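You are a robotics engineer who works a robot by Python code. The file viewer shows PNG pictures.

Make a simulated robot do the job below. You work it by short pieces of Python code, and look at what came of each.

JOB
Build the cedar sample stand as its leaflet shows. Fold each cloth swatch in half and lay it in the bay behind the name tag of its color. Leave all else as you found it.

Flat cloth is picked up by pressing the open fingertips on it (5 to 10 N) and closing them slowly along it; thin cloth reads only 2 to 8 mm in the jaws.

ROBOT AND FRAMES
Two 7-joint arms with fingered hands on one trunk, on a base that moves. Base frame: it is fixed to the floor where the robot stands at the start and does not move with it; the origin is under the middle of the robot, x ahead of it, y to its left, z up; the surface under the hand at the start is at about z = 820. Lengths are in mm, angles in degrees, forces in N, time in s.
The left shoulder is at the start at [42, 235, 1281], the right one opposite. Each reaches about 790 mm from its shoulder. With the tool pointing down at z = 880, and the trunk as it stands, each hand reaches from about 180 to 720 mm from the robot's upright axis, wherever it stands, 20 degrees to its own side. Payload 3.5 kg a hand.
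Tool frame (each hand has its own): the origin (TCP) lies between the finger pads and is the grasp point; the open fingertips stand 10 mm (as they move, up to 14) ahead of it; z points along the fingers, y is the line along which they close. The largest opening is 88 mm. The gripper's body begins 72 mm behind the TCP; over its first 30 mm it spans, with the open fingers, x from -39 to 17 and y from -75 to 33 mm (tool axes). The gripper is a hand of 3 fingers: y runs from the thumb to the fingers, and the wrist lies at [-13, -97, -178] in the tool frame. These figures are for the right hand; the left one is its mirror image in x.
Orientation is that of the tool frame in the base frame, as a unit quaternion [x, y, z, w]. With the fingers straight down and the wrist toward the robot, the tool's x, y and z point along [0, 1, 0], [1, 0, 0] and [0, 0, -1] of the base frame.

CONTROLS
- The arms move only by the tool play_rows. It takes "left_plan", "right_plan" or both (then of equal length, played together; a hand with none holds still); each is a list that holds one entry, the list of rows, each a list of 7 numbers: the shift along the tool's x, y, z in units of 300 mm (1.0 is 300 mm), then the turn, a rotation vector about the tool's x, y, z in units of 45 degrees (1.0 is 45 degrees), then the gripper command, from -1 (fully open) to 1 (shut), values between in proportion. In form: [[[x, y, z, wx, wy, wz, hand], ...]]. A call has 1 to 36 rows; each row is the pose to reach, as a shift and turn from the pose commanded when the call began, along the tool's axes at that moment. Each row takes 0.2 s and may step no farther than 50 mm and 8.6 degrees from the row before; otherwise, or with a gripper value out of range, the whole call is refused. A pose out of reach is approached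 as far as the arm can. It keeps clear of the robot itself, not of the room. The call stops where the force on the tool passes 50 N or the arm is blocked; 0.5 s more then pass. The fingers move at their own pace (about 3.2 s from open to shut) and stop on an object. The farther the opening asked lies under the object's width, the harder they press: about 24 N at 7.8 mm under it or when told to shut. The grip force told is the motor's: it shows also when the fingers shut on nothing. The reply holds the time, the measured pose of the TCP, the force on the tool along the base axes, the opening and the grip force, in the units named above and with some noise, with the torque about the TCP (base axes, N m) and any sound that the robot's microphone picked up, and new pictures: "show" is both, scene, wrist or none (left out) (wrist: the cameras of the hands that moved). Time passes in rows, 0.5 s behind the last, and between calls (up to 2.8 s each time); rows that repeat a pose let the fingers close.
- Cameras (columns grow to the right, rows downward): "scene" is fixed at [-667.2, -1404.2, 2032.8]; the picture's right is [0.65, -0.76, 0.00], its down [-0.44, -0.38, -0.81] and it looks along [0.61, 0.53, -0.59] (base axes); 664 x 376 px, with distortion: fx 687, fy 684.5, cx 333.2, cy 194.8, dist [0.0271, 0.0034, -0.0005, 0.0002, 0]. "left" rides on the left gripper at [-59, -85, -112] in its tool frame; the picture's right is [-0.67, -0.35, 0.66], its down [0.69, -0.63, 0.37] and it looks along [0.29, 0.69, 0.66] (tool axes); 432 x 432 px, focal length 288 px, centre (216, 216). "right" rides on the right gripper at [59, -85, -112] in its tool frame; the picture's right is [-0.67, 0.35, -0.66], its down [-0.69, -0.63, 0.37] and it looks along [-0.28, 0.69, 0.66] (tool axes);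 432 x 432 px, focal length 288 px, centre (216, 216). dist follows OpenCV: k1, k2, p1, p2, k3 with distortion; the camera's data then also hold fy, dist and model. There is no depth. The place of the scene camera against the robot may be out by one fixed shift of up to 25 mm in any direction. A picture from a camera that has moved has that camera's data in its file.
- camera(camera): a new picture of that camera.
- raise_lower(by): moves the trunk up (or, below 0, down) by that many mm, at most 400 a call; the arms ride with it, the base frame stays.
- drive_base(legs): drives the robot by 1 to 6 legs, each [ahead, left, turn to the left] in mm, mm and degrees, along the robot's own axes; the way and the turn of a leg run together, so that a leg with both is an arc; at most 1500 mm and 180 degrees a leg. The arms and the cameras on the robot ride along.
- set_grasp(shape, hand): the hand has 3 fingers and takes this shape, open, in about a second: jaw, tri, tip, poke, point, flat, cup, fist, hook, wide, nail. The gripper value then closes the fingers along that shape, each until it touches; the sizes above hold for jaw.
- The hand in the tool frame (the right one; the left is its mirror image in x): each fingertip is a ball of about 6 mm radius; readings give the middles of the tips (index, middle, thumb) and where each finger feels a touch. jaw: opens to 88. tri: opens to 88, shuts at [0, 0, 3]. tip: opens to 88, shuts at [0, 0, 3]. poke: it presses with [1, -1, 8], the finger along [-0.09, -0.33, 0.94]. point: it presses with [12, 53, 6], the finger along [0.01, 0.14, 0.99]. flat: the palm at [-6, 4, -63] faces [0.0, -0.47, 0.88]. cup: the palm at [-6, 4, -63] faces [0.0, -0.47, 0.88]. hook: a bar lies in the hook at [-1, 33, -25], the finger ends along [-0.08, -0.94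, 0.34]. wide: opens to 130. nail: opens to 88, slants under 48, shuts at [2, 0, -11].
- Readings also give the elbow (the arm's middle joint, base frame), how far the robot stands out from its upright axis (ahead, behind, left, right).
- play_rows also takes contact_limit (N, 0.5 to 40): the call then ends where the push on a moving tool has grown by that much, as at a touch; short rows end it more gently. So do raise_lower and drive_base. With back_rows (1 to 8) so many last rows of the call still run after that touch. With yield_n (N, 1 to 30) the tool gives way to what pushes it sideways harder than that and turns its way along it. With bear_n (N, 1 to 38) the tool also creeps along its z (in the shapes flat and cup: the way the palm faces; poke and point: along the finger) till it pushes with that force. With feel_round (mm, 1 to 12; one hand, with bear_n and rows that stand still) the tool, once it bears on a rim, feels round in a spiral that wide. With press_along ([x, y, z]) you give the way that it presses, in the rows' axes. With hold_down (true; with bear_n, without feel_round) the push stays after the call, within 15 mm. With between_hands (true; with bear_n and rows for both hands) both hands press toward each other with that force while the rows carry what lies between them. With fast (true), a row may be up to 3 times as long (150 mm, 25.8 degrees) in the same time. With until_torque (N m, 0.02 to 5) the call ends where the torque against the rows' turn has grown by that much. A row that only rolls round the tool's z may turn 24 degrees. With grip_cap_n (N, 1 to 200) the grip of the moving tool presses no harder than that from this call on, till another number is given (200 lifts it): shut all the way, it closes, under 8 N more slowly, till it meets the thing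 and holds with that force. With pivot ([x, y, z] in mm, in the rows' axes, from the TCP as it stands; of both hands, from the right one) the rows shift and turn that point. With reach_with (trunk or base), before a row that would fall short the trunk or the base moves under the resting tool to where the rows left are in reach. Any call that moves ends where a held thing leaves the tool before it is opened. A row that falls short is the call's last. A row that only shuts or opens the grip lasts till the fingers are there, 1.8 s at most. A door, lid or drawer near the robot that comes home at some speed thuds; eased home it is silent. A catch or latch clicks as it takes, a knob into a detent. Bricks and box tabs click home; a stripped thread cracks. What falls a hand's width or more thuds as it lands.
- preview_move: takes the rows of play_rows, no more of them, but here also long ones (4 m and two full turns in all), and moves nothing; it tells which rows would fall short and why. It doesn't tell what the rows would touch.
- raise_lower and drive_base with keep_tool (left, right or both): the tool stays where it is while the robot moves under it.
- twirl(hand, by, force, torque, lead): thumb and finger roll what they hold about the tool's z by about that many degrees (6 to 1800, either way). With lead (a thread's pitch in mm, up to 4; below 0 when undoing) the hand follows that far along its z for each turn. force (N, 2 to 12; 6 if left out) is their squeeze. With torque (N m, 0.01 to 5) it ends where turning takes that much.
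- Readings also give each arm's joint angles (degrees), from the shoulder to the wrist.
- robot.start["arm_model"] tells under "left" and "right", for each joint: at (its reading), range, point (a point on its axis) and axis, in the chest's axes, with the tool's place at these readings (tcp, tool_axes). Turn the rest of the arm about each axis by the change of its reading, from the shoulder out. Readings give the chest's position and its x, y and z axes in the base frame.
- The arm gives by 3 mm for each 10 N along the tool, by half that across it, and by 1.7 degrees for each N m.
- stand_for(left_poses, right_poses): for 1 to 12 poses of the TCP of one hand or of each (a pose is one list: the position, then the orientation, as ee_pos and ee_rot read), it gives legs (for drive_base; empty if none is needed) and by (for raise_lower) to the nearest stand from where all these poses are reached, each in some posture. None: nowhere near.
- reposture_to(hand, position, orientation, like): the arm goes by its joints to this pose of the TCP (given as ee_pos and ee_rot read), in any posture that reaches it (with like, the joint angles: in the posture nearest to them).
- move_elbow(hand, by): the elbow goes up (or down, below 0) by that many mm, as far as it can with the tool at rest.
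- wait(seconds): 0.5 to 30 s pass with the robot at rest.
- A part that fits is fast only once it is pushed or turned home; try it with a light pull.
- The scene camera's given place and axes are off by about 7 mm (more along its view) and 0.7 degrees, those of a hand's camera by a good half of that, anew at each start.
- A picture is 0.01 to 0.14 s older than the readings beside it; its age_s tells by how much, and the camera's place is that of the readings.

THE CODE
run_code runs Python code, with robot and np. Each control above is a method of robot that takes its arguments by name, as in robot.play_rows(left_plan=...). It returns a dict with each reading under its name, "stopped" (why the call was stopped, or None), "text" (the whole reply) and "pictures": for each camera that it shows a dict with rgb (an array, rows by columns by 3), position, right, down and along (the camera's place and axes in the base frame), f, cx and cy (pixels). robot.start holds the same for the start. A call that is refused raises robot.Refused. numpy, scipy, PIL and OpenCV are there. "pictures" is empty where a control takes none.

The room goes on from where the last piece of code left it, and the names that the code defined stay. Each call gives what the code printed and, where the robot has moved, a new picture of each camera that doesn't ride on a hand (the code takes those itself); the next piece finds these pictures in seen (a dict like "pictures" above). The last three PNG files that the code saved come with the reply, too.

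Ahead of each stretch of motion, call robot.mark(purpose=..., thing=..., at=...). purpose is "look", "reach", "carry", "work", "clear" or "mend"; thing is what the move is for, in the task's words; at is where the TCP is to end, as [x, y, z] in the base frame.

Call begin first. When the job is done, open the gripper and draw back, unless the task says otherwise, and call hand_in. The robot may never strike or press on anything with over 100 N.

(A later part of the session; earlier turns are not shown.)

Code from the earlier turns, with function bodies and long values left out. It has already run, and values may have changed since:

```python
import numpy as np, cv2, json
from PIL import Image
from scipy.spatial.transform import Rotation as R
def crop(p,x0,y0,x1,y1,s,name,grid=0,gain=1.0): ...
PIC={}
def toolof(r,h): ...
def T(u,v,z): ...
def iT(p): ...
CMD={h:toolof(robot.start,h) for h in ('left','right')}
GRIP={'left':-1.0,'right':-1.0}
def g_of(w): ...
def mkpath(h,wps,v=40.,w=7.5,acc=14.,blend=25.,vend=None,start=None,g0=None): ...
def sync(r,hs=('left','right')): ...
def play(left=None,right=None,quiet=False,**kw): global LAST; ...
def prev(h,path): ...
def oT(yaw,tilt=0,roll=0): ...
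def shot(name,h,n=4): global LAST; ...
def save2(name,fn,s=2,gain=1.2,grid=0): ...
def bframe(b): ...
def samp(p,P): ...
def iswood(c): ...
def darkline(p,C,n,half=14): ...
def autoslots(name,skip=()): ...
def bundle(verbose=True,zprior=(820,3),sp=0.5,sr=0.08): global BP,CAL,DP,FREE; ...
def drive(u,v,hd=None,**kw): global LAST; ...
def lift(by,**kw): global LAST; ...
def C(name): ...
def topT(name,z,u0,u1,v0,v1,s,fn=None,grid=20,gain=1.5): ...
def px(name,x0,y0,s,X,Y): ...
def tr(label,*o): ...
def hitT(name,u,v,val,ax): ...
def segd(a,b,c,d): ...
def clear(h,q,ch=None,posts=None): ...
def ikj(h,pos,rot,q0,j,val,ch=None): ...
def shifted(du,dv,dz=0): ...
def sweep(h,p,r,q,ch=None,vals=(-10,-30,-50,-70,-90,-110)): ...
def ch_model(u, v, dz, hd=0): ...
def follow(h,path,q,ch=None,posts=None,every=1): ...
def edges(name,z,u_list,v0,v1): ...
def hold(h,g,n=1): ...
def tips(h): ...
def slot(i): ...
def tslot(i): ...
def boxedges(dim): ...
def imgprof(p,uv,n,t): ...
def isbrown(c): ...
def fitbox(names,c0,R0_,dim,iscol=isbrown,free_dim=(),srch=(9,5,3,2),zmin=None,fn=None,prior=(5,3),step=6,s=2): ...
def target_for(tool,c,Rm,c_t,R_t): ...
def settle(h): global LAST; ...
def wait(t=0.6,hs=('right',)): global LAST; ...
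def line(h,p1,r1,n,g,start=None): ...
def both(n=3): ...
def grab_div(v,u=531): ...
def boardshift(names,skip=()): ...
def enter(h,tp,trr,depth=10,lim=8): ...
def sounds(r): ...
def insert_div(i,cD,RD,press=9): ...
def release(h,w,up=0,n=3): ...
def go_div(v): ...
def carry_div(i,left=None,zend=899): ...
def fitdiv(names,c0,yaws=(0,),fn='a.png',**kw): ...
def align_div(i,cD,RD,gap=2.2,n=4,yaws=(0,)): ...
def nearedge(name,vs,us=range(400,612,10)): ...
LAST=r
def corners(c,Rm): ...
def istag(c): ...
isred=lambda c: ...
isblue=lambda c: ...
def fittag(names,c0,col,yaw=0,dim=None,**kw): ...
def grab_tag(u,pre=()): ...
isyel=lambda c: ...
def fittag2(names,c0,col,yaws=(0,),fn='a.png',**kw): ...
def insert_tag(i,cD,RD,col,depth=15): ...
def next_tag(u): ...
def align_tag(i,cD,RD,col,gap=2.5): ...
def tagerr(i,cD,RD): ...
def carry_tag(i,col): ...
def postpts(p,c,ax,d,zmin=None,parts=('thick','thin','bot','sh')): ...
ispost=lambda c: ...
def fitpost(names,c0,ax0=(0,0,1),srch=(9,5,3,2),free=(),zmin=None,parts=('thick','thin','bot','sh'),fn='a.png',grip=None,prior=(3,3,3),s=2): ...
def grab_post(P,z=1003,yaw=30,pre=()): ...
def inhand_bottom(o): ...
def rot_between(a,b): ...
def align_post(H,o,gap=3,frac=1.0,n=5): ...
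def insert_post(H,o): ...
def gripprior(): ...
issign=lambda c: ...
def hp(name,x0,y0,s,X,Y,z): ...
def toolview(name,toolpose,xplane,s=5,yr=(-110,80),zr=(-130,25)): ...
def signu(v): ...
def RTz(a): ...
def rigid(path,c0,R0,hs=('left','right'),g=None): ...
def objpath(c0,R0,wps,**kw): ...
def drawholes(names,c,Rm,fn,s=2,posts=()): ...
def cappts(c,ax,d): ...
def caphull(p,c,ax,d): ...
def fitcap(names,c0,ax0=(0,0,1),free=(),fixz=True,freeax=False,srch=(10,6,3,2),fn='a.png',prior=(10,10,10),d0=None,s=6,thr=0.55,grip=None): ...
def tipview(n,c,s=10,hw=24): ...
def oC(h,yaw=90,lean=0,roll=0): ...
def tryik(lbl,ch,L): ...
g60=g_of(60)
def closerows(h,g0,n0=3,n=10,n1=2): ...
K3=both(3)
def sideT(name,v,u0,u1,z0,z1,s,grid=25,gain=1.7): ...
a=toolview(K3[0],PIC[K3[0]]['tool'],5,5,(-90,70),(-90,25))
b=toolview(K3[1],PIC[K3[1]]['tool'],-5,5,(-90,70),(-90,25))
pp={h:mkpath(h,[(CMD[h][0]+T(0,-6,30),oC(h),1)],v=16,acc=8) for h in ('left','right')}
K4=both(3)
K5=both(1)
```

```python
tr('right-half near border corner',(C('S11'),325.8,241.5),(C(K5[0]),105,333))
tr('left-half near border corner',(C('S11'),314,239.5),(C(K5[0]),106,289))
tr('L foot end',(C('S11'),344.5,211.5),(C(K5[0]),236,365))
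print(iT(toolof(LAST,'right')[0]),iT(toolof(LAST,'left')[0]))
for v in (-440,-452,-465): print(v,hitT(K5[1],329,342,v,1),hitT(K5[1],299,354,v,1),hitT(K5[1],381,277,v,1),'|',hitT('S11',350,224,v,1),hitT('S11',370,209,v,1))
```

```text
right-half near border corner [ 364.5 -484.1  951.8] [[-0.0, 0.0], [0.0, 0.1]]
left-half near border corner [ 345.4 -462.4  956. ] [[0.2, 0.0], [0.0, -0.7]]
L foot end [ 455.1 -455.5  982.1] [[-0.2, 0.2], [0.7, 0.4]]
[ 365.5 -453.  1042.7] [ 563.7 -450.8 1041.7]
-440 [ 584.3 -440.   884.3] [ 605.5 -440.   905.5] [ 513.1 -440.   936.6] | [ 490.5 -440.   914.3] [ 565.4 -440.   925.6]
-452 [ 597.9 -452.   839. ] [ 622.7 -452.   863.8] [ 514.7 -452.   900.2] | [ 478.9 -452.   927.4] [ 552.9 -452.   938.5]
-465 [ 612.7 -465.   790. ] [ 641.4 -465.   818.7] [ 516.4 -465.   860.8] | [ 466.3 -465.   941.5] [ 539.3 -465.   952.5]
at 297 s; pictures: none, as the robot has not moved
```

```python
sync(LAST)
UH={'left':560.5,'right':362.5}
def laypath(vd,pre,end=(-123,879),v=20):
    """vd: inner face of the divider that combs the cloth; pre: leading waypoints (dv,z)"""
    W=pre+[(0,958),(-41,925),(-81,897),end]
    return {h:mkpath(h,[(T(UH[h],vd+dv,z),oC(h),1) for dv,z in W],v=v,acc=5,blend=14) for h in UH}
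pp=laypath(-459,[(52,1012),(50,976)])
print([np.round(iT(x[0])[1:]).tolist() for x in pp['left']])
for h in pp: prev(h,pp[h])
follow('left',pp['left'],np.array(LAST['left_joint angles']),posts=[T(634,-538,1049),T(634,-370,1015)],every=4)
```

```text
[[-447.0, 1039.0], [-439.0, 1034.0], [-427.0, 1026.0], [-413.0, 1015.0], [-408.0, 998.0], [-411.0, 981.0], [-425.0, 970.0], [-443.0, 964.0], [-460.0, 956.0], [-476.0, 944.0], [-491.0, 932.0], [-507.0, 920.0], [-523.0, 909.0], [-539.0, 898.0], [-556.0, 890.0], [-569.0, 885.0], [-578.0, 881.0], [-582.0, 879.0]]
left 18 every row is in reach
left fingertips at the last pose, as now bent (base frame): [[492.0, -645.0, 876.0], [508.0, -641.0, 878.0], [497.0, -633.0, 878.0]]
right 18 every row is in reach
right fingertips at the last pose, as now bent (base frame): [[298.0, -612.0, 876.0], [313.0, -612.0, 876.0], [305.0, -619.0, 878.0]]
    [ 563. -447. 1039.] [ 86.  38. -46.  83. 128. -96.  -1.] 0.0 elbow [ 409. -139. 1115.] clear 209
    [ 561. -408.  998.] [ 78.  43. -45.  88. 126. -94.  -5.] 0.0 elbow [ 393. -106. 1086.] clear 182
    [ 560. -460.  956.] [ 77.  34. -48.  84. 117. -89.  -6.] 0.0 elbow [ 402. -145. 1061.] clear 133
    [ 560. -523.  909.] [ 77.  23. -51.  76. 109. -83.  -8.] 0.0 elbow [ 405. -198. 1039.] clear 105
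    [ 561. -578.  881.] [ 78.  13. -53.  65. 104. -79. -12.] 0.0 elbow [ 403. -251. 1032.] clear 84
    [ 560. -582.  879.] [ 78.  13. -53.  64. 103. -79. -12.] 0.0 elbow [ 403. -255. 1032.] clear 81
at 297 s; pictures: scene
```

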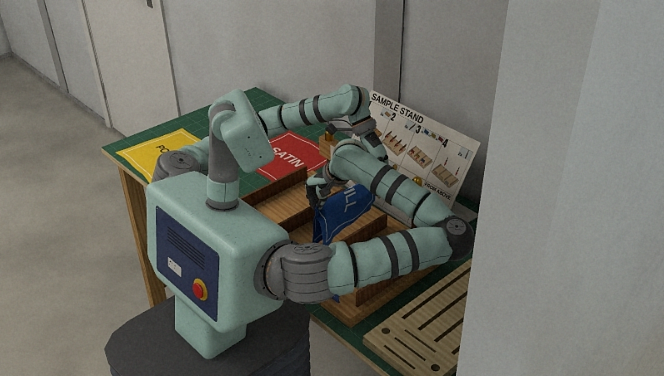

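```python
UH={'left':558.5,'right':360.5}
pp=laypath(-459,[(52,1012),(50,976)])
robot.mark(purpose='carry',thing='blue swatch',at=pp['right'][-1][0].tolist())
r=play(**pp)
K6=both(2); save2(K6[0],'a.png',gain=1.5); save2(K6[1],'b.png',gain=1.5); shot('S12','scene',4); crop(PIC['S12'],290,180,450,320,6,'c.png',0,1.6)
```

```text
t 301.2 stopped: None
  left T [ 559.  -583.   878.8] yaw -89.99 zax [-0.002  0.002 -1.   ] F [-0.3  2.8 -0.9] Tq [-0.36 -0.06 -0.15] w 1.9 gf 23.4 q [ 78.  14. -53.  66. 103. -79. -11.]
  right T [ 360.7 -583.6  878.4] yaw 90.13 zax [-0.002 -0.    -1.   ] F [-0.2 -0.7  0.4] Tq [-0.1   0.04  0.06] w 0.3 gf 24.3 q [ 51.  70. -52. 139. 101. -64.   1.]
   left joints allow a turn about the tool's z of [30.0, -140.0]
   right joints allow a turn about the tool's z of [10.0, -230.0]
at 301 s; pictures: scene, a.png, b.png, c.png
```

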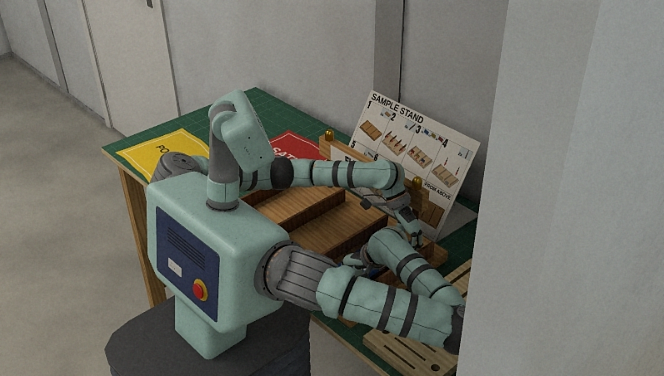

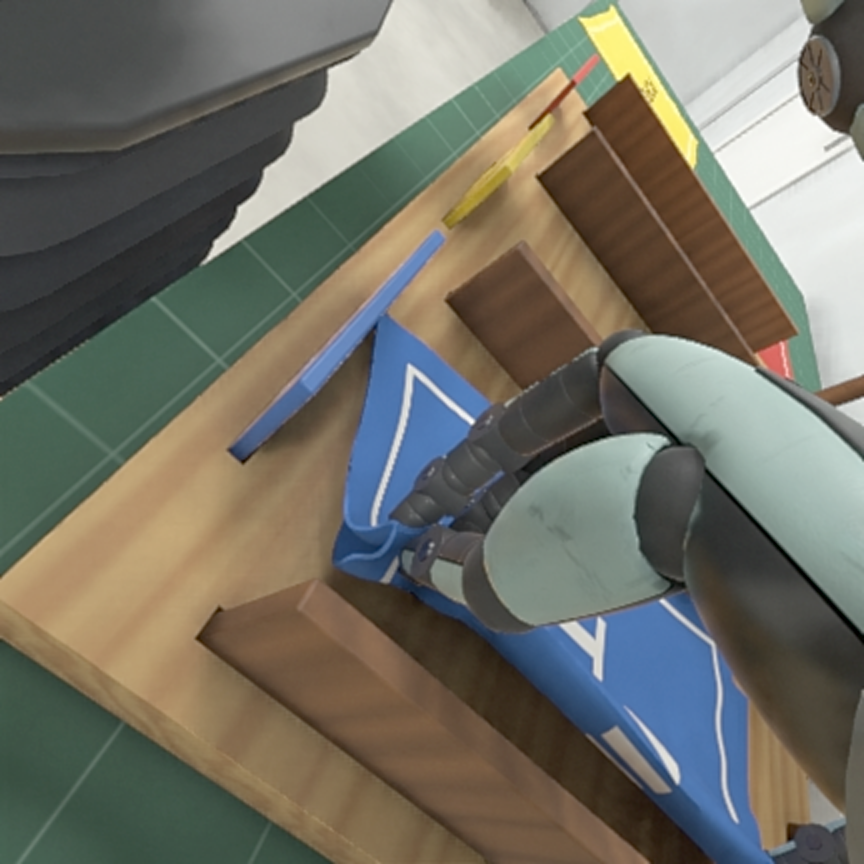

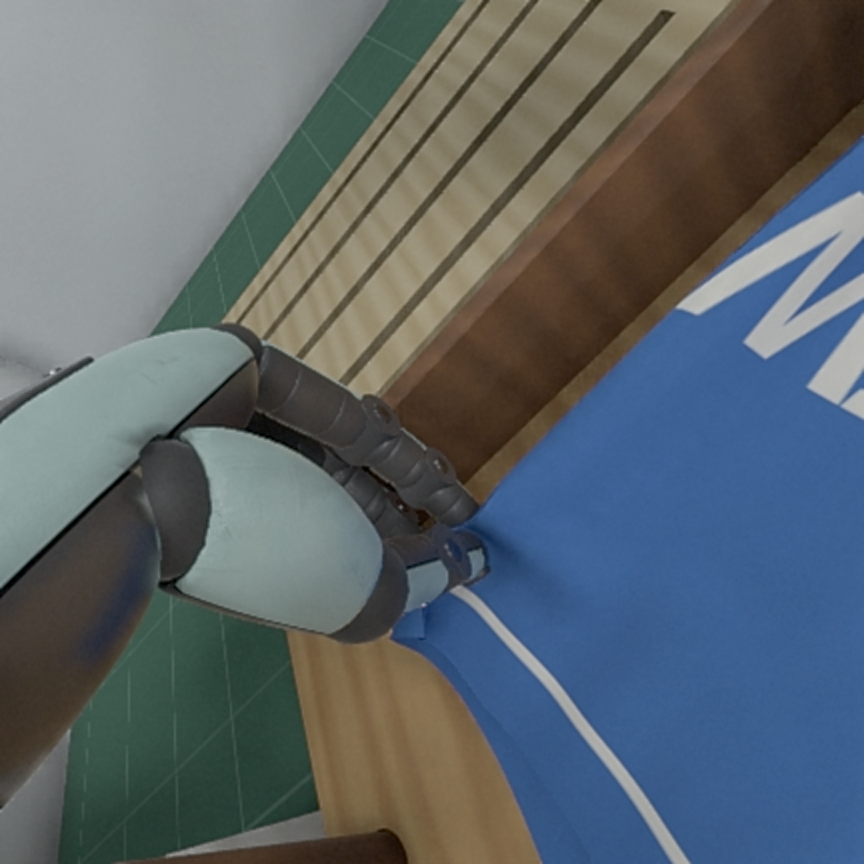

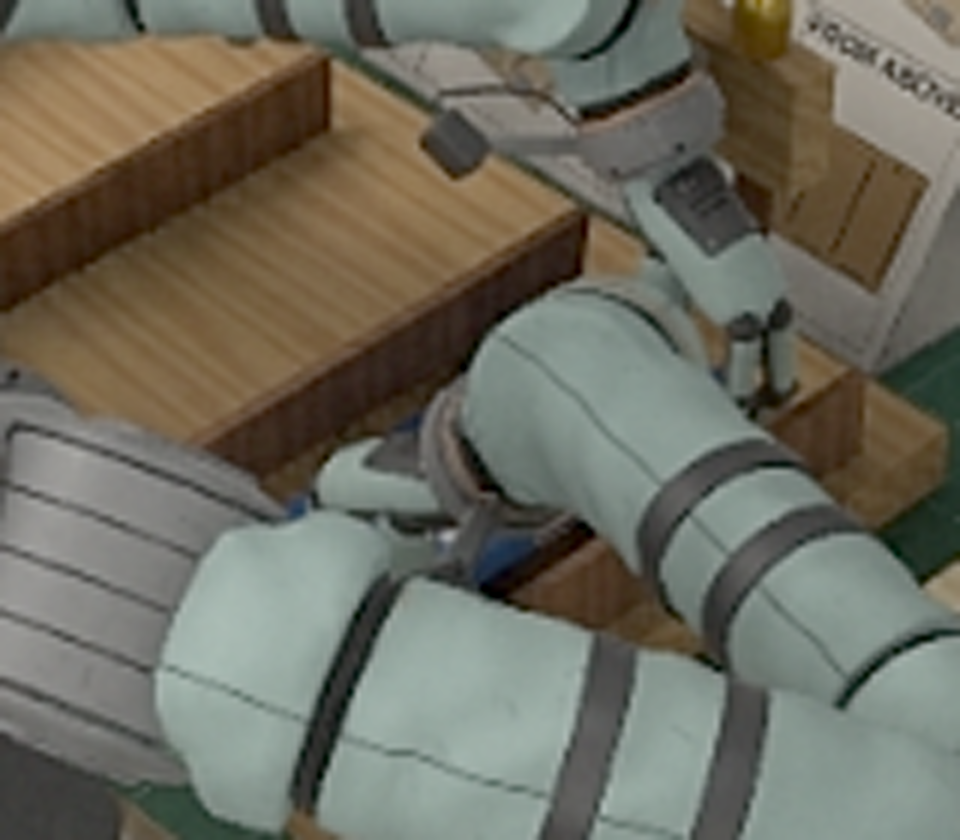

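```python
a=[topT(n,853,290,650,-650,-430,2.5,None,25,1.6) for n in K6]
Image.fromarray(np.hstack(a)).save('a.png')
print(iT(LAST['right_elbow']),iT(LAST['left_elbow']))
```

```text
[ 278.6 -951.5 1063. ] [ 401.9 -252.3 1032. ]
at 301 s; pictures: a.png
```

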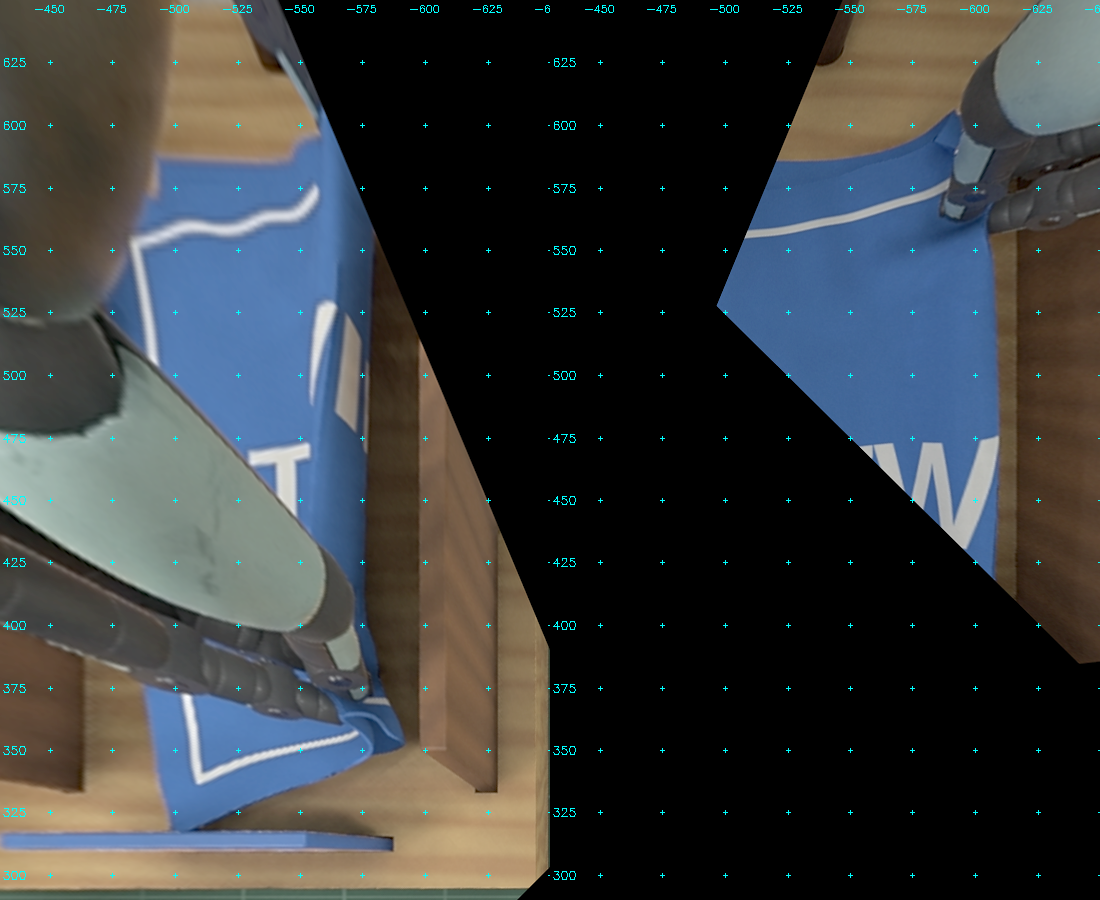

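```python
def letgo(dv=3):
    pp={}
    for h in ('left','right'):
        p0,r0=CMD[h]
        pp[h]=[(p0+T(0,dv*.5,1),r0,g_of(18)),(p0+T(0,dv,2),r0,g_of(18)),(p0+T(0,dv,4),r0,g_of(18)),(p0+T(0,dv,9),r0,g_of(18)),(p0+T(0,dv-1,18),r0,g_of(22)),(p0+T(0,dv-2,32),r0,g_of(32)),(p0+T(0,dv,52),r0,g_of(42)),(p0+T(-2,dv+8,76),r0,g_of(52)),(p0+T(-5,dv+20,98),r0,g60),(p0+T(-8,dv+30,114),r0,g60),(p0+T(-10,dv+36,122),r0,g60)]
    return pp
pp=letgo()
robot.mark(purpose='clear',thing='blue swatch',at=pp['right'][-1][0].tolist())
r=play(**pp)
K7=both(3); save2(K7[0],'a.png',gain=1.5); save2(K7[1],'b.png',gain=1.5)
a=[topT(n,853,290,650,-650,-430,2.5,None,25,1.6) for n in K7]
Image.fromarray(np.hstack(a)).save('c.png')
```

```text
t 304.0 stopped: None
  left T [ 549.1 -544.2 1001.3] yaw -89.99 zax [-0.002  0.002 -1.   ] F [ 1.2  1.6 -0.7] Tq [-0.24  0.01 -0.34] w 57.8 gf 0.0 q [ 87.  24. -49.  78. 116. -90.   2.]
  right T [ 350.7 -544.9 1000.4] yaw 90.13 zax [-0.002 -0.    -1.   ] F [ 1.4 -0.4 -1.2] Tq [ 0.12  0.15 -0.07] w 57.5 gf 0.1 q [ 75.  70. -48. 142. 119. -72.  19.]
   left joints allow a turn about the tool's z of [60.0, -140.0]
   right joints allow a turn about the tool's z of [10.0, -70.0]
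at 304 s; pictures: scene, a.png, b.png, c.png
```

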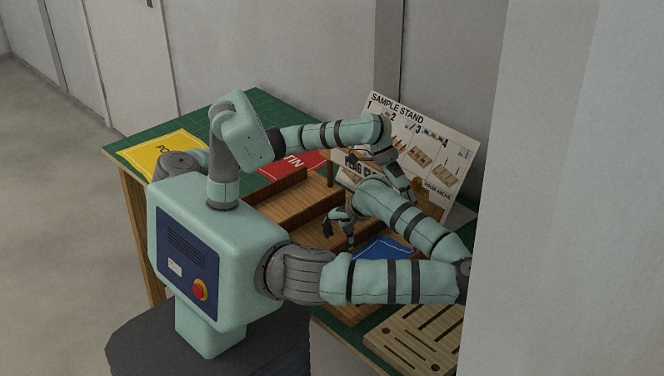

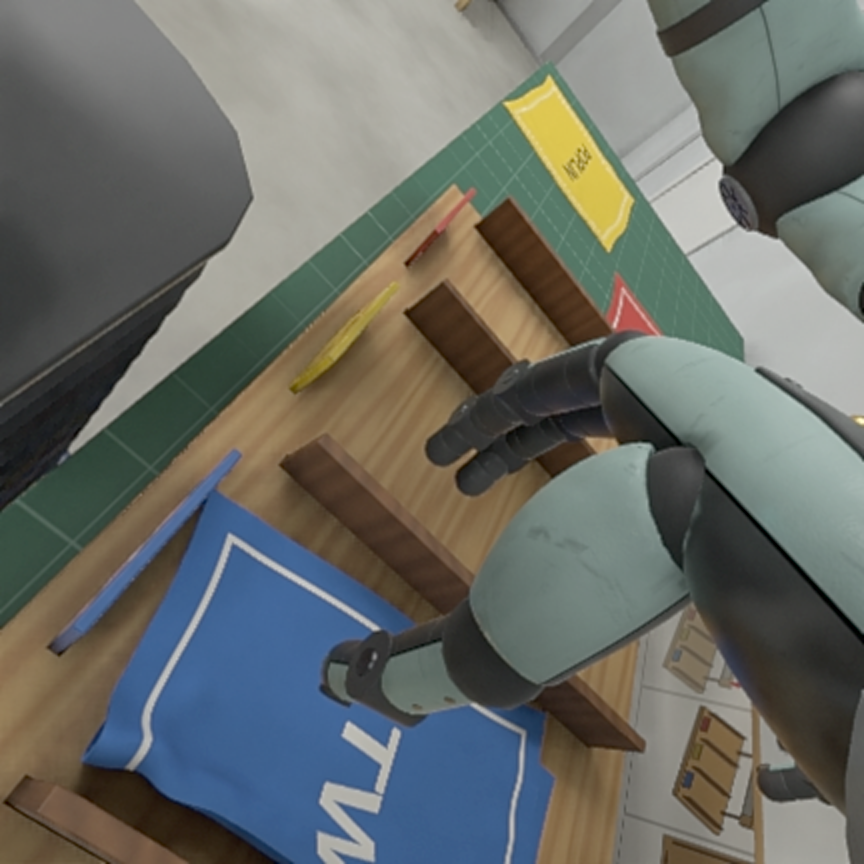

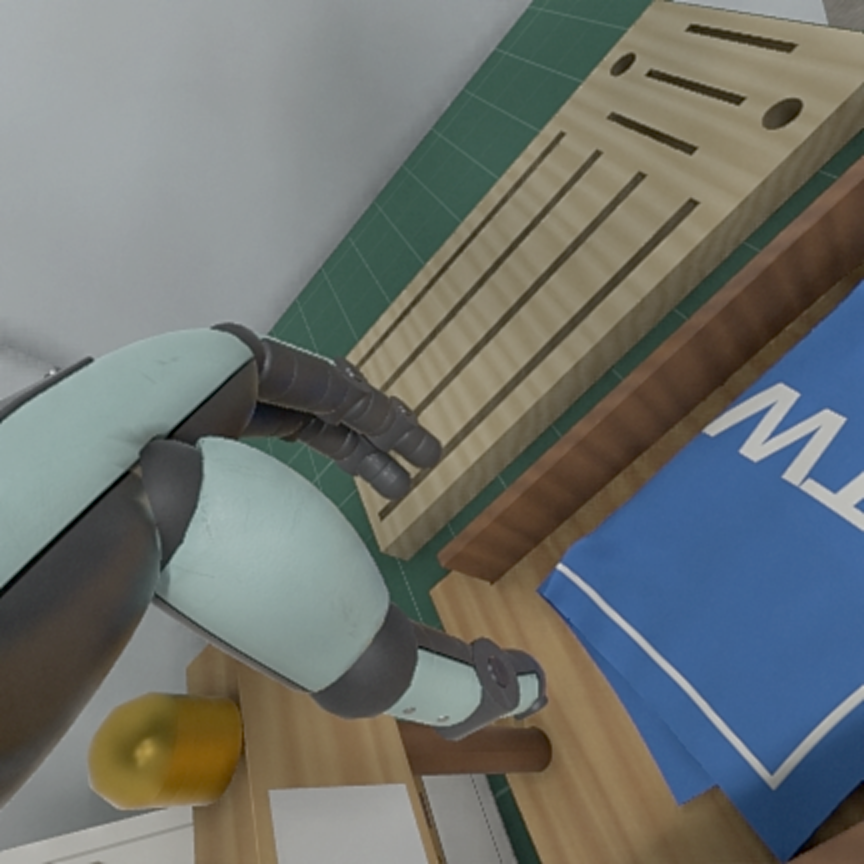

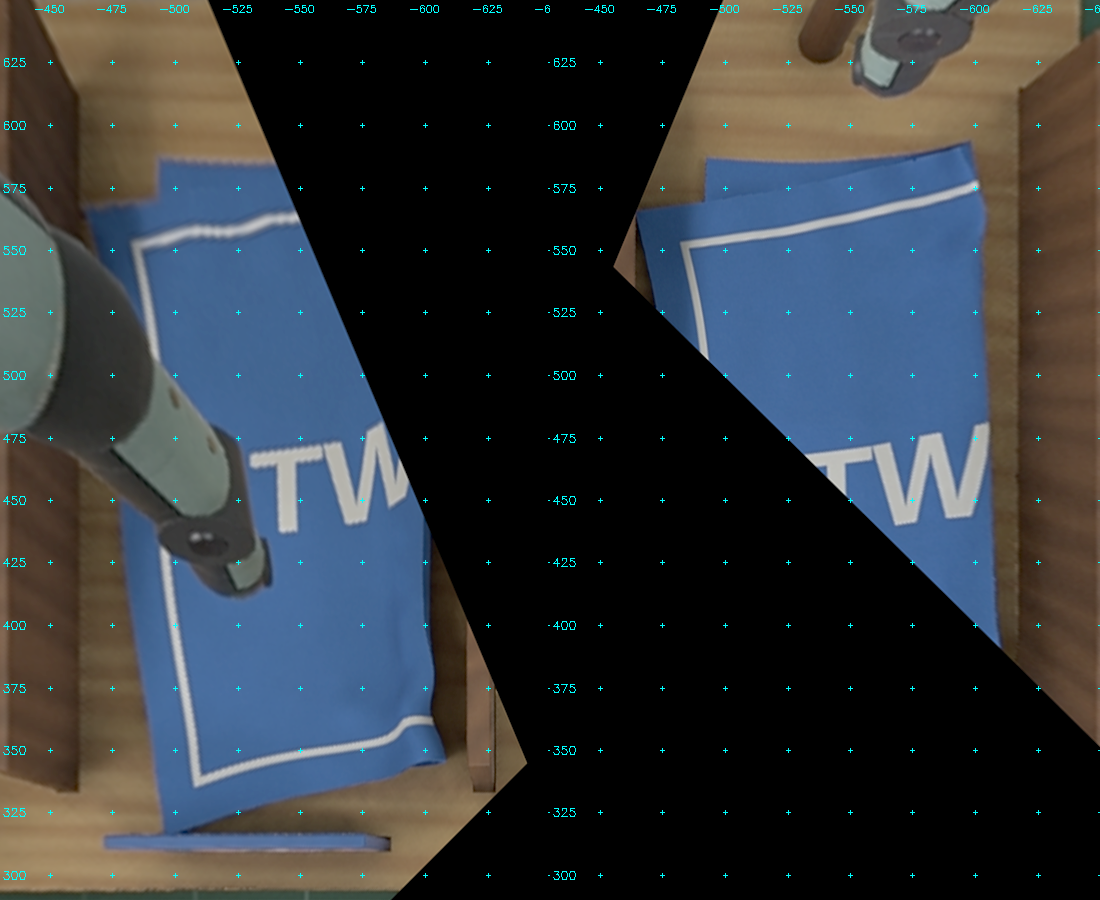

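```python
sync(LAST)
g14=g_of(14)
P0=T(538,-525,867)
robot.mark(purpose='mend',thing='blue swatch',at=T(550,-548,864).tolist())
pl=mkpath('left',[(P0+[0,0,35],oC('left',86),g14),(P0,oC('left',86),g14)],v=30,acc=9)
r=play(left=pl)
r=play(left=hold('left',g14,5),bear_n=3.5)
tips('left')
K8=both(2); save2(K8[1],'a.png',gain=1.5)
```

```text
t 305.9 stopped: None
  left T [ 538.1 -524.7  866.4] yaw -86.09 zax [ 0.002  0.    -1.   ] F [ 1.2  1.3 -0.6] Tq [ 0.    0.09 -0.07] w 14.9 gf 0.1 q [ 70.  25. -53.  84. 100. -78.  -3.]
   left joints allow a turn about the tool's z of [70.0, -120.0]
t 307.3 stopped: None
  left T [ 538.2 -524.5  862.9] yaw -86.09 zax [ 0.002  0.    -1.   ] F [0.3 1.5 5.3] Tq [ 0.27 -0.01 -0.02] w 14.6 gf 0.1 q [ 70.  24. -53.  84.  99. -77.  -3.]
   left_mean force [0.7, 1.27, 2.57]
   right_mean force [1.38, -0.53, -1.13]
   left joints allow a turn about the tool's z of [70.0, -120.0]
left tips [[-5.7, 12.7, 2.6], [9.0, 12.7, 3.5], [-0.3, -14.1, 1.7]] []
at 307 s; pictures: scene, a.png
```

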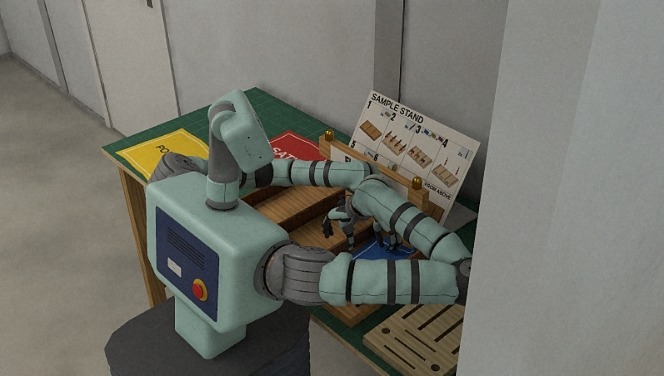

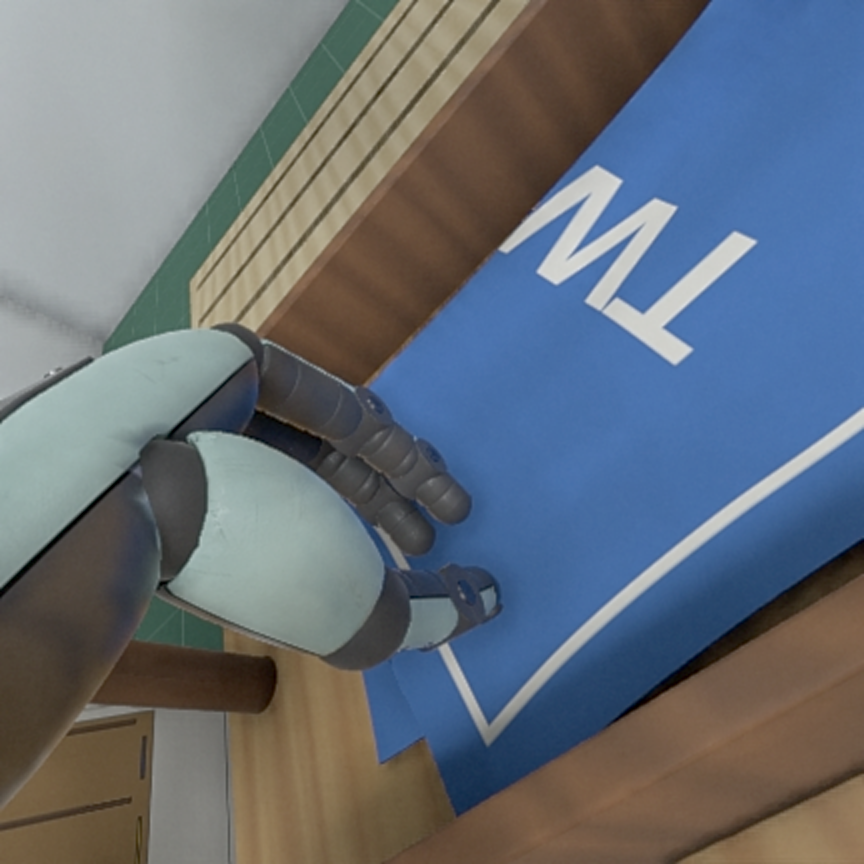

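```python
p0,r0=CMD['left']
pl=line('left',p0+T(5.5,-12,0.6),R.from_euler('z',-4.3,degrees=True)*r0,4,g14,(p0+[0,0,.6],r0))
r=play(left=pl)
K9=both(2)
a=[topT(n,853,290,650,-650,-430,2.5,None,25,1.6) for n in (K8[1],K9[1],K9[0])]
Image.fromarray(np.hstack(a)).save('a.png')
```

```text
t 308.6 stopped: None
  left T [ 543.6 -536.4  863.2] yaw -90.45 zax [ 0.    -0.002 -1.   ] F [0.8 2.1 3.1] Tq [ 0.15 -0.01 -0.14] w 14.3 gf 0.2 q [ 72.  21. -53.  78. 103. -79. -10.]
   left joints allow a turn about the tool's z of [60.0, -130.0]
at 309 s; pictures: scene, a.png
```

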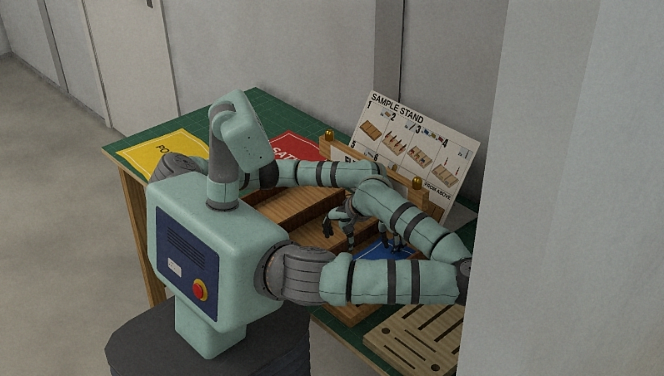

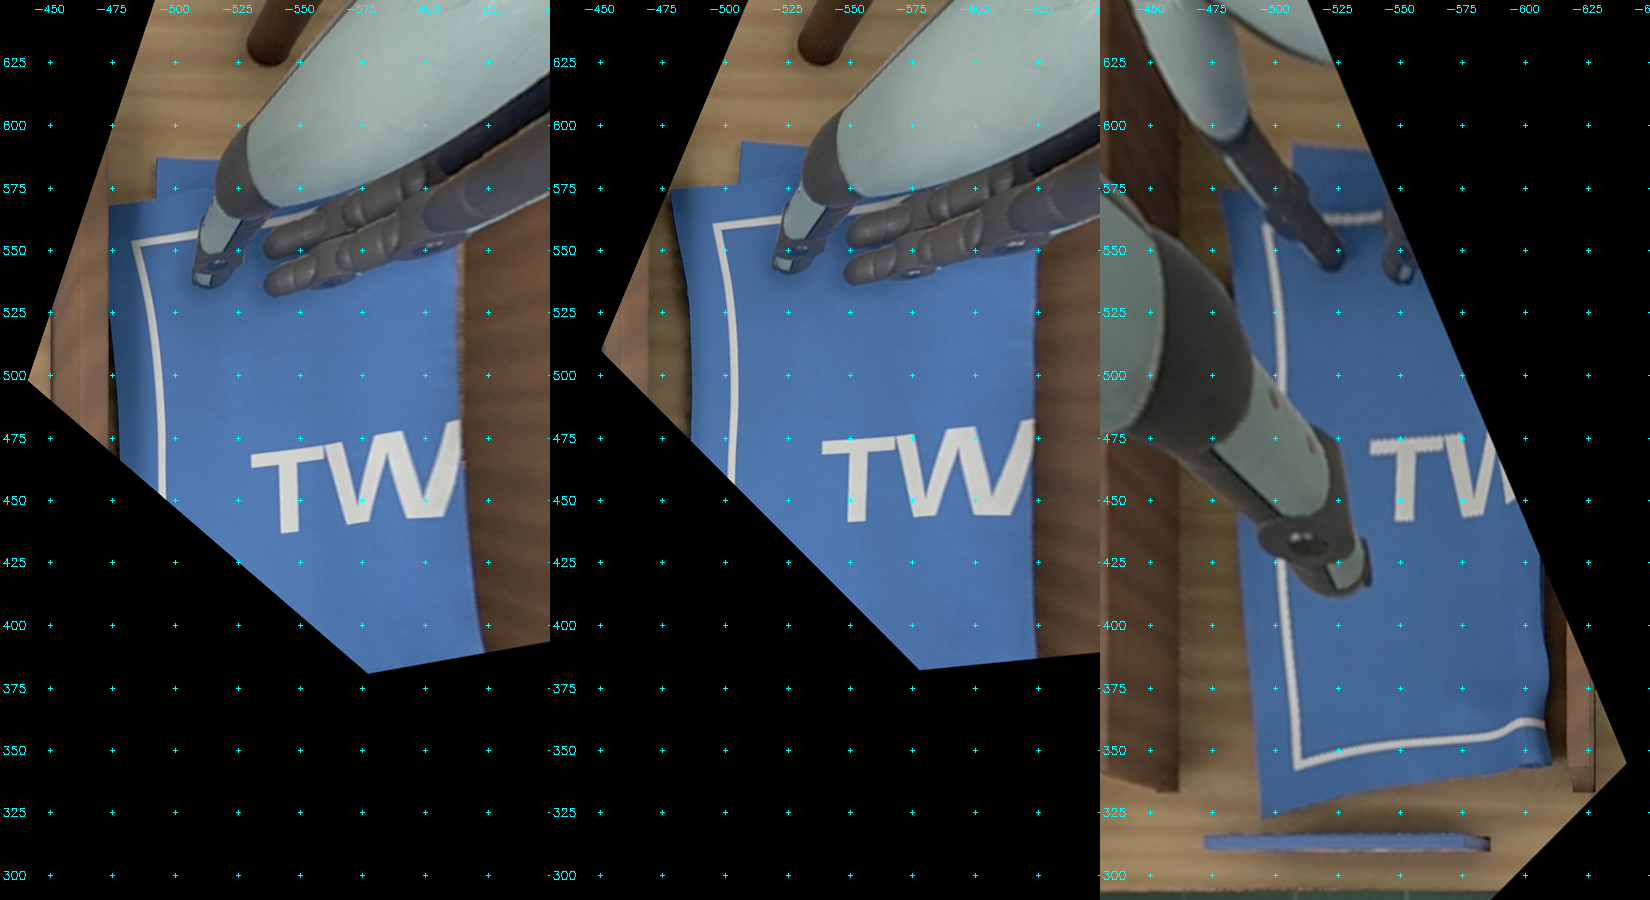

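```python
def twopt(h,pt,pf,roll):
    """tool pose that puts the thumb ball at pt and the index ball at pf, wrist rolled toward the robot; gives pos,rot,grip"""
    D=np.linalg.norm(pf-pt); sx=-1 if h=='left' else 1
    y=np.sqrt(D*D-25-1)/2; a=np.array([0,-y-.3,2.2]); b=np.array([5.*sx,y-.3,3.]); w=2*y-11.5
    e=(b-a)/np.linalg.norm(b-a); E=(pf-pt)/D
    z0=np.array([0,0,1.]); z0=z0-e*(z0@e); z0/=np.linalg.norm(z0)
    Z=np.array([0,0,-1.]); Z=Z-E*(Z@E); Z/=np.linalg.norm(Z)
    Rm=R.from_matrix(np.stack([E,Z,np.cross(E,Z)],1)@np.stack([e,z0,np.cross(e,z0)],1).T)
    c=[R.from_rotvec(E*np.radians(s*roll))*Rm for s in(1,-1)]
    Rm=max(c,key=lambda r_: iT(r_.apply([0,0,1.]))[0])
    return pt-Rm.apply(a),Rm,g_of(w)
p0,r0=CMD['left']
robot.mark(purpose='mend',thing='blue swatch',at=T(580,-524,862).tolist())
p1=p0+T(-4,13,0); r1=R.from_euler('z',2.5,degrees=True)*r0
pl=line('left',p1,r1,4,g14)
hp_,hr_,hg_=twopt('left',T(582,-500,858.2+16),T(568,-548,861.2+16),20)
pl+=mkpath('left',[(p1+[0,0,14],r1,g14),(hp_,hr_,hg_)],v=16,w=6,acc=7,blend=6,start=(p1,r1),g0=g14)
print([np.round(iT(x[0])).tolist() for x in pl]); print('wrist',iT(hp_+hr_.apply([13,-97,-178])))
r=play(left=pl)
K10=both(3); tips('left')
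a=[topT(n,853,290,650,-650,-430,2.5,None,25,1.6) for n in (K10[1],K10[0])]
Image.fromarray(np.hstack(a)).save('a.png'); save2(K10[1],'b.png',gain=1.5)
```

```text
[[543.0, -533.0, 864.0], [542.0, -530.0, 864.0], [541.0, -527.0, 864.0], [540.0, -523.0, 864.0], [540.0, -523.0, 869.0], [542.0, -524.0, 877.0], [550.0, -524.0, 878.0], [558.0, -524.0, 878.0], [566.0, -524.0, 879.0], [573.0, -524.0, 879.0], [576.0, -524.0, 879.0]]
wrist [ 552.4 -402.1 1039.6]
t 311.2 stopped: None
  left T [ 576.2 -524.2  877.7] yaw -100.89 zax [ 0.309 -0.166 -0.936] F [-1.8  2.2  1.3] Tq [-0.22 -0.09 -0.16] w 37.0 gf 0.1 q [ 65.  25. -46.  84.  95. -70. -32.]
   left joints allow a turn about the tool's z of [210.0, -110.0]
left tips [[-6.0, 25.1, 2.7], [9.3, 24.8, 3.0], [0.3, -25.7, 2.1]] []
at 311 s; pictures: scene, a.png, b.png
```

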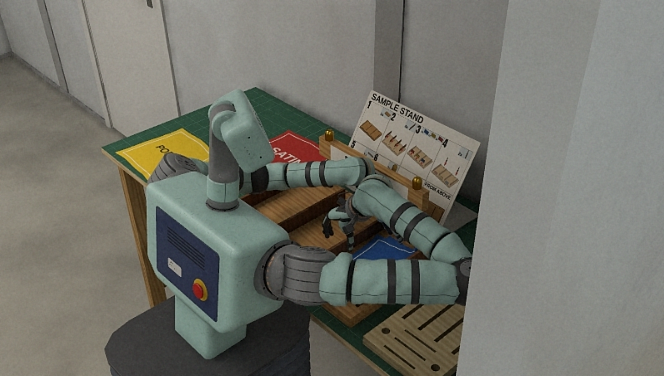

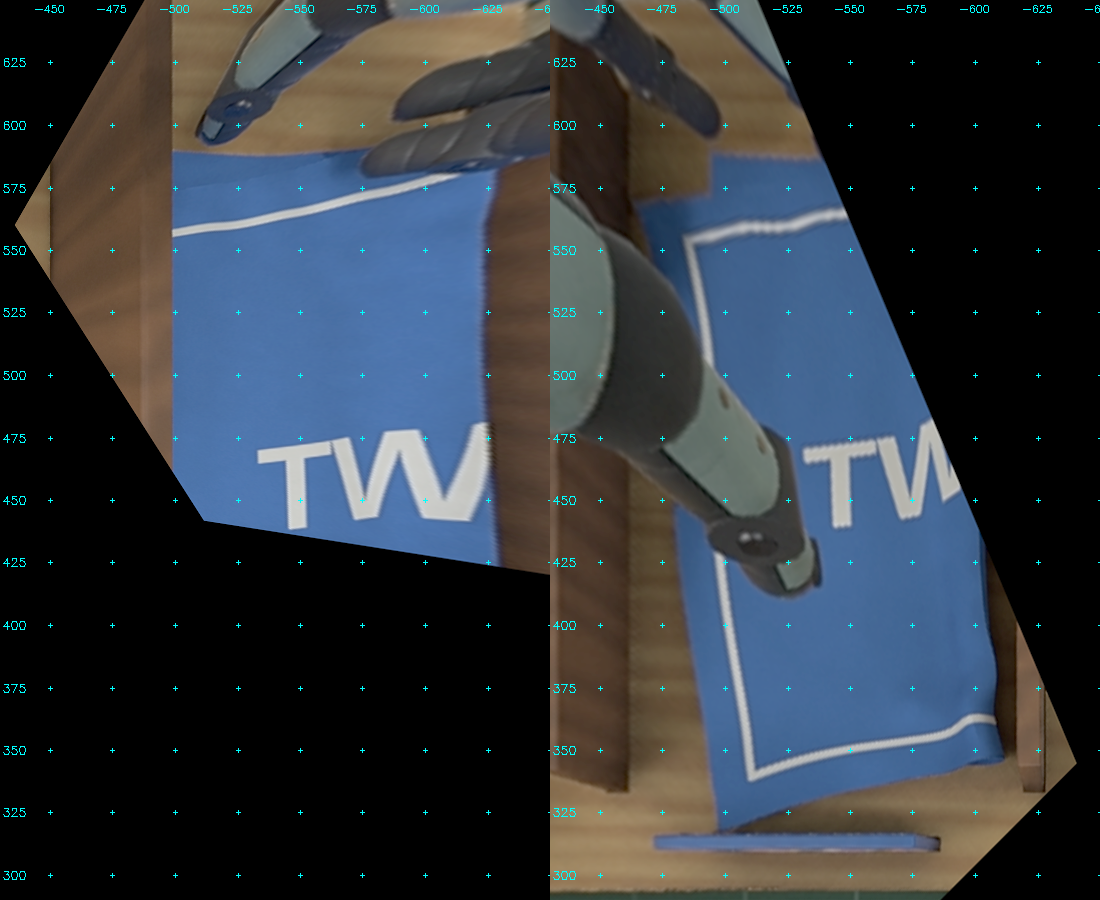

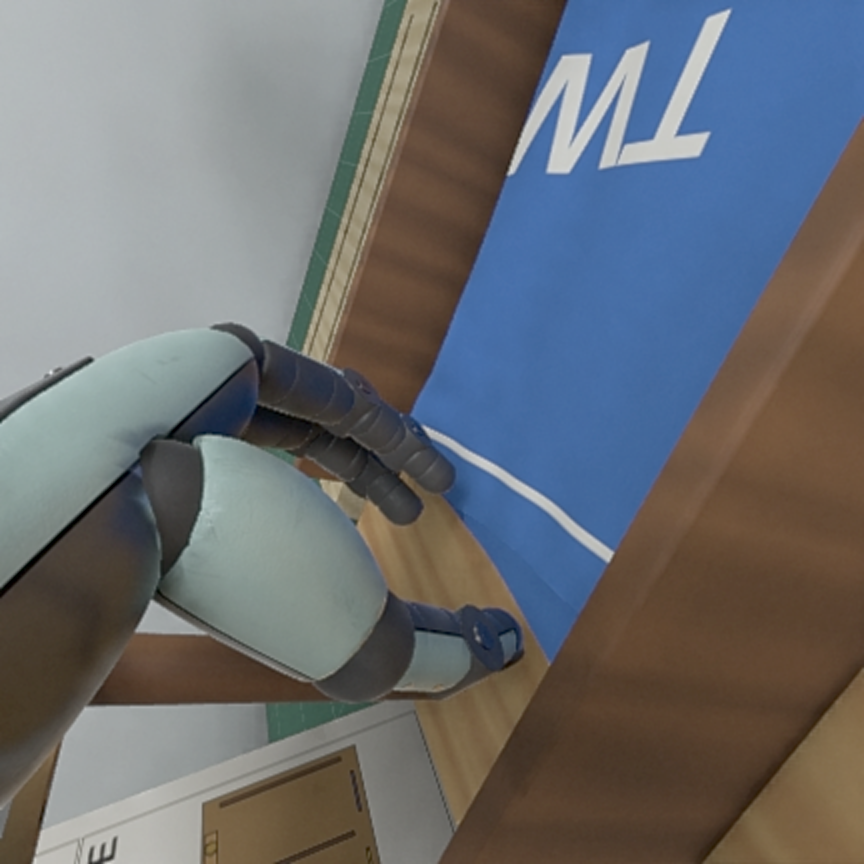

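```python
pt0=T(581,-503,858.2); pf0=T(571,-551,861.0)
a_,b_,g_=twopt('left',pt0+[0,0,2.5],pf0+[0,0,2.5],20)
r=play(left=mkpath('left',[(a_,b_,g_)],v=8,acc=5))
r=play(left=hold('left',g_,6),bear_n=7)
tips('left')
p,rr=toolof(r,'left'); print([iT(p+rr.apply(t)) for t in r['left_fingertips']])
K11=both(3); save2(K11[1],'b.png',gain=1.5)
```

```text
t 312.3 stopped: None
  left T [ 577.2 -526.9  864.9] yaw -96.36 zax [ 0.321 -0.134 -0.937] F [-1.3  2.6  3.4] Tq [-0.11 -0.14 -0.06] w 37.8 gf 0.0 q [ 64.  24. -48.  85.  88. -67. -27.]
   left_touch [None, None, [-2.1, -28.5, 10.4]]
   left joints allow a turn about the tool's z of [210.0, -100.0]
t 313.6 stopped: None
  left T [ 577.6 -526.6  864.7] yaw -96.49 zax [ 0.323 -0.135 -0.937] F [-1.3  3.3  5.6] Tq [-0.07 -0.16 -0.06] w 38.1 gf 0.0 q [ 64.  24. -48.  85.  88. -67. -27.]
   left_mean force [-1.24, 3.26, 5.3]
   left_touch [None, None, [-1.5, -29.3, 10.4]]
   right_mean force [1.41, -0.56, -1.17]
   left joints allow a turn about the tool's z of [210.0, -100.0]
left tips [[-6.0, 25.1, 2.7], [9.3, 24.8, 3.0], [1.5, -26.4, 1.9]] [('left_touch', [None, None, [-1.5, -29.3, 10.4]])]
[array([ 570. , -551.3,  862.8]), array([ 584.5, -552.2,  867.6]), array([ 582.6, -500.9,  860.7])]
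at 314 s; pictures: scene, b.png
```

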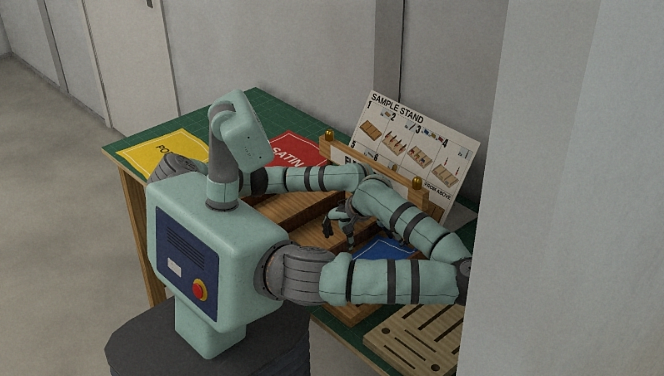

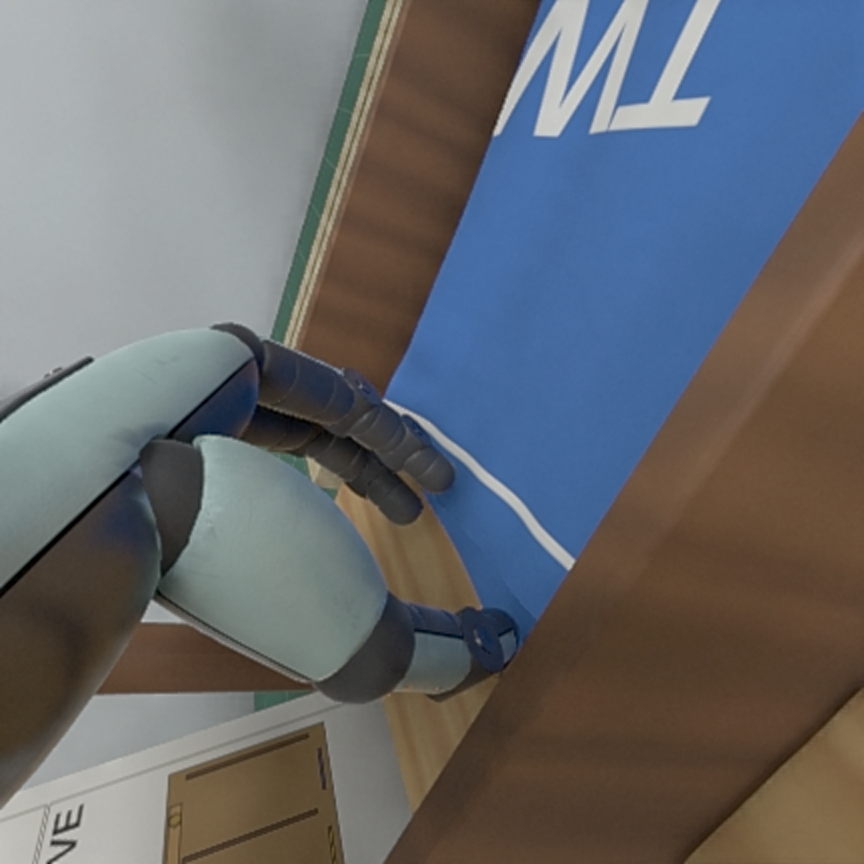

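```python
p,rr=toolof(LAST,'left'); print('touch',iT(p+rr.apply(LAST['left_touch'][2])))
pt0=T(581,-508,861.0); pf0=T(571,-555,859.4)
a_,b_,g_=twopt('left',pt0,pf0,20)
pl=[(CMD['left'][0]+[0,0,4.5],CMD['left'][1],GRIP['left'])]+line('left',a_+[0,0,4.5],b_,2,GRIP['left'],(CMD['left'][0]+[0,0,4.5],CMD['left'][1]))+[(a_+[0,0,1.5],b_,GRIP['left'])]
r=play(left=pl)
r=play(left=hold('left',GRIP['left'],5),bear_n=7)
p,rr=toolof(r,'left'); print([iT(p+rr.apply(t)) for t in r['left_fingertips']], r.get('left_touch'))
K12=both(3); save2(K12[1],'b.png',gain=1.5)
a=[topT(n,853,500,650,-650,-430,4,None,25,1.6) for n in (K12[1],K12[0])]
Image.fromarray(np.hstack(a)).save('a.png')
```

```text
touch [ 582.8 -498.9  851.4]
t 314.7 stopped: None
  left T [ 577.7 -532.8  864.3] yaw -96.59 zax [ 0.338 -0.059 -0.939] F [-1.   3.5  3.7] Tq [-0.22 -0.1  -0.12] w 38.1 gf 0.0 q [ 67.  23. -50.  84.  86. -70. -23.]
   left joints allow a turn about the tool's z of [100.0, -110.0]
t 315.9 stopped: None
  left T [ 577.7 -533.2  863.8] yaw -96.52 zax [ 0.337 -0.062 -0.94 ] F [-0.9  3.7  6. ] Tq [-0.28  0.   -0.2 ] w 38.3 gf 0.0 q [ 67.  23. -50.  84.  86. -70. -24.]
   left_mean force [-0.55, 3.75, 6.26]
   right_mean force [0.41, -1.82, -0.89]
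   left joints allow a turn about the tool's z of [100.0, -110.0]
[array([ 571.6, -556.4,  860. ]), array([ 584.5, -558.9,  864.8]), array([ 580.9, -507.8,  861. ])] None
at 316 s; pictures: scene, b.png, a.png
```

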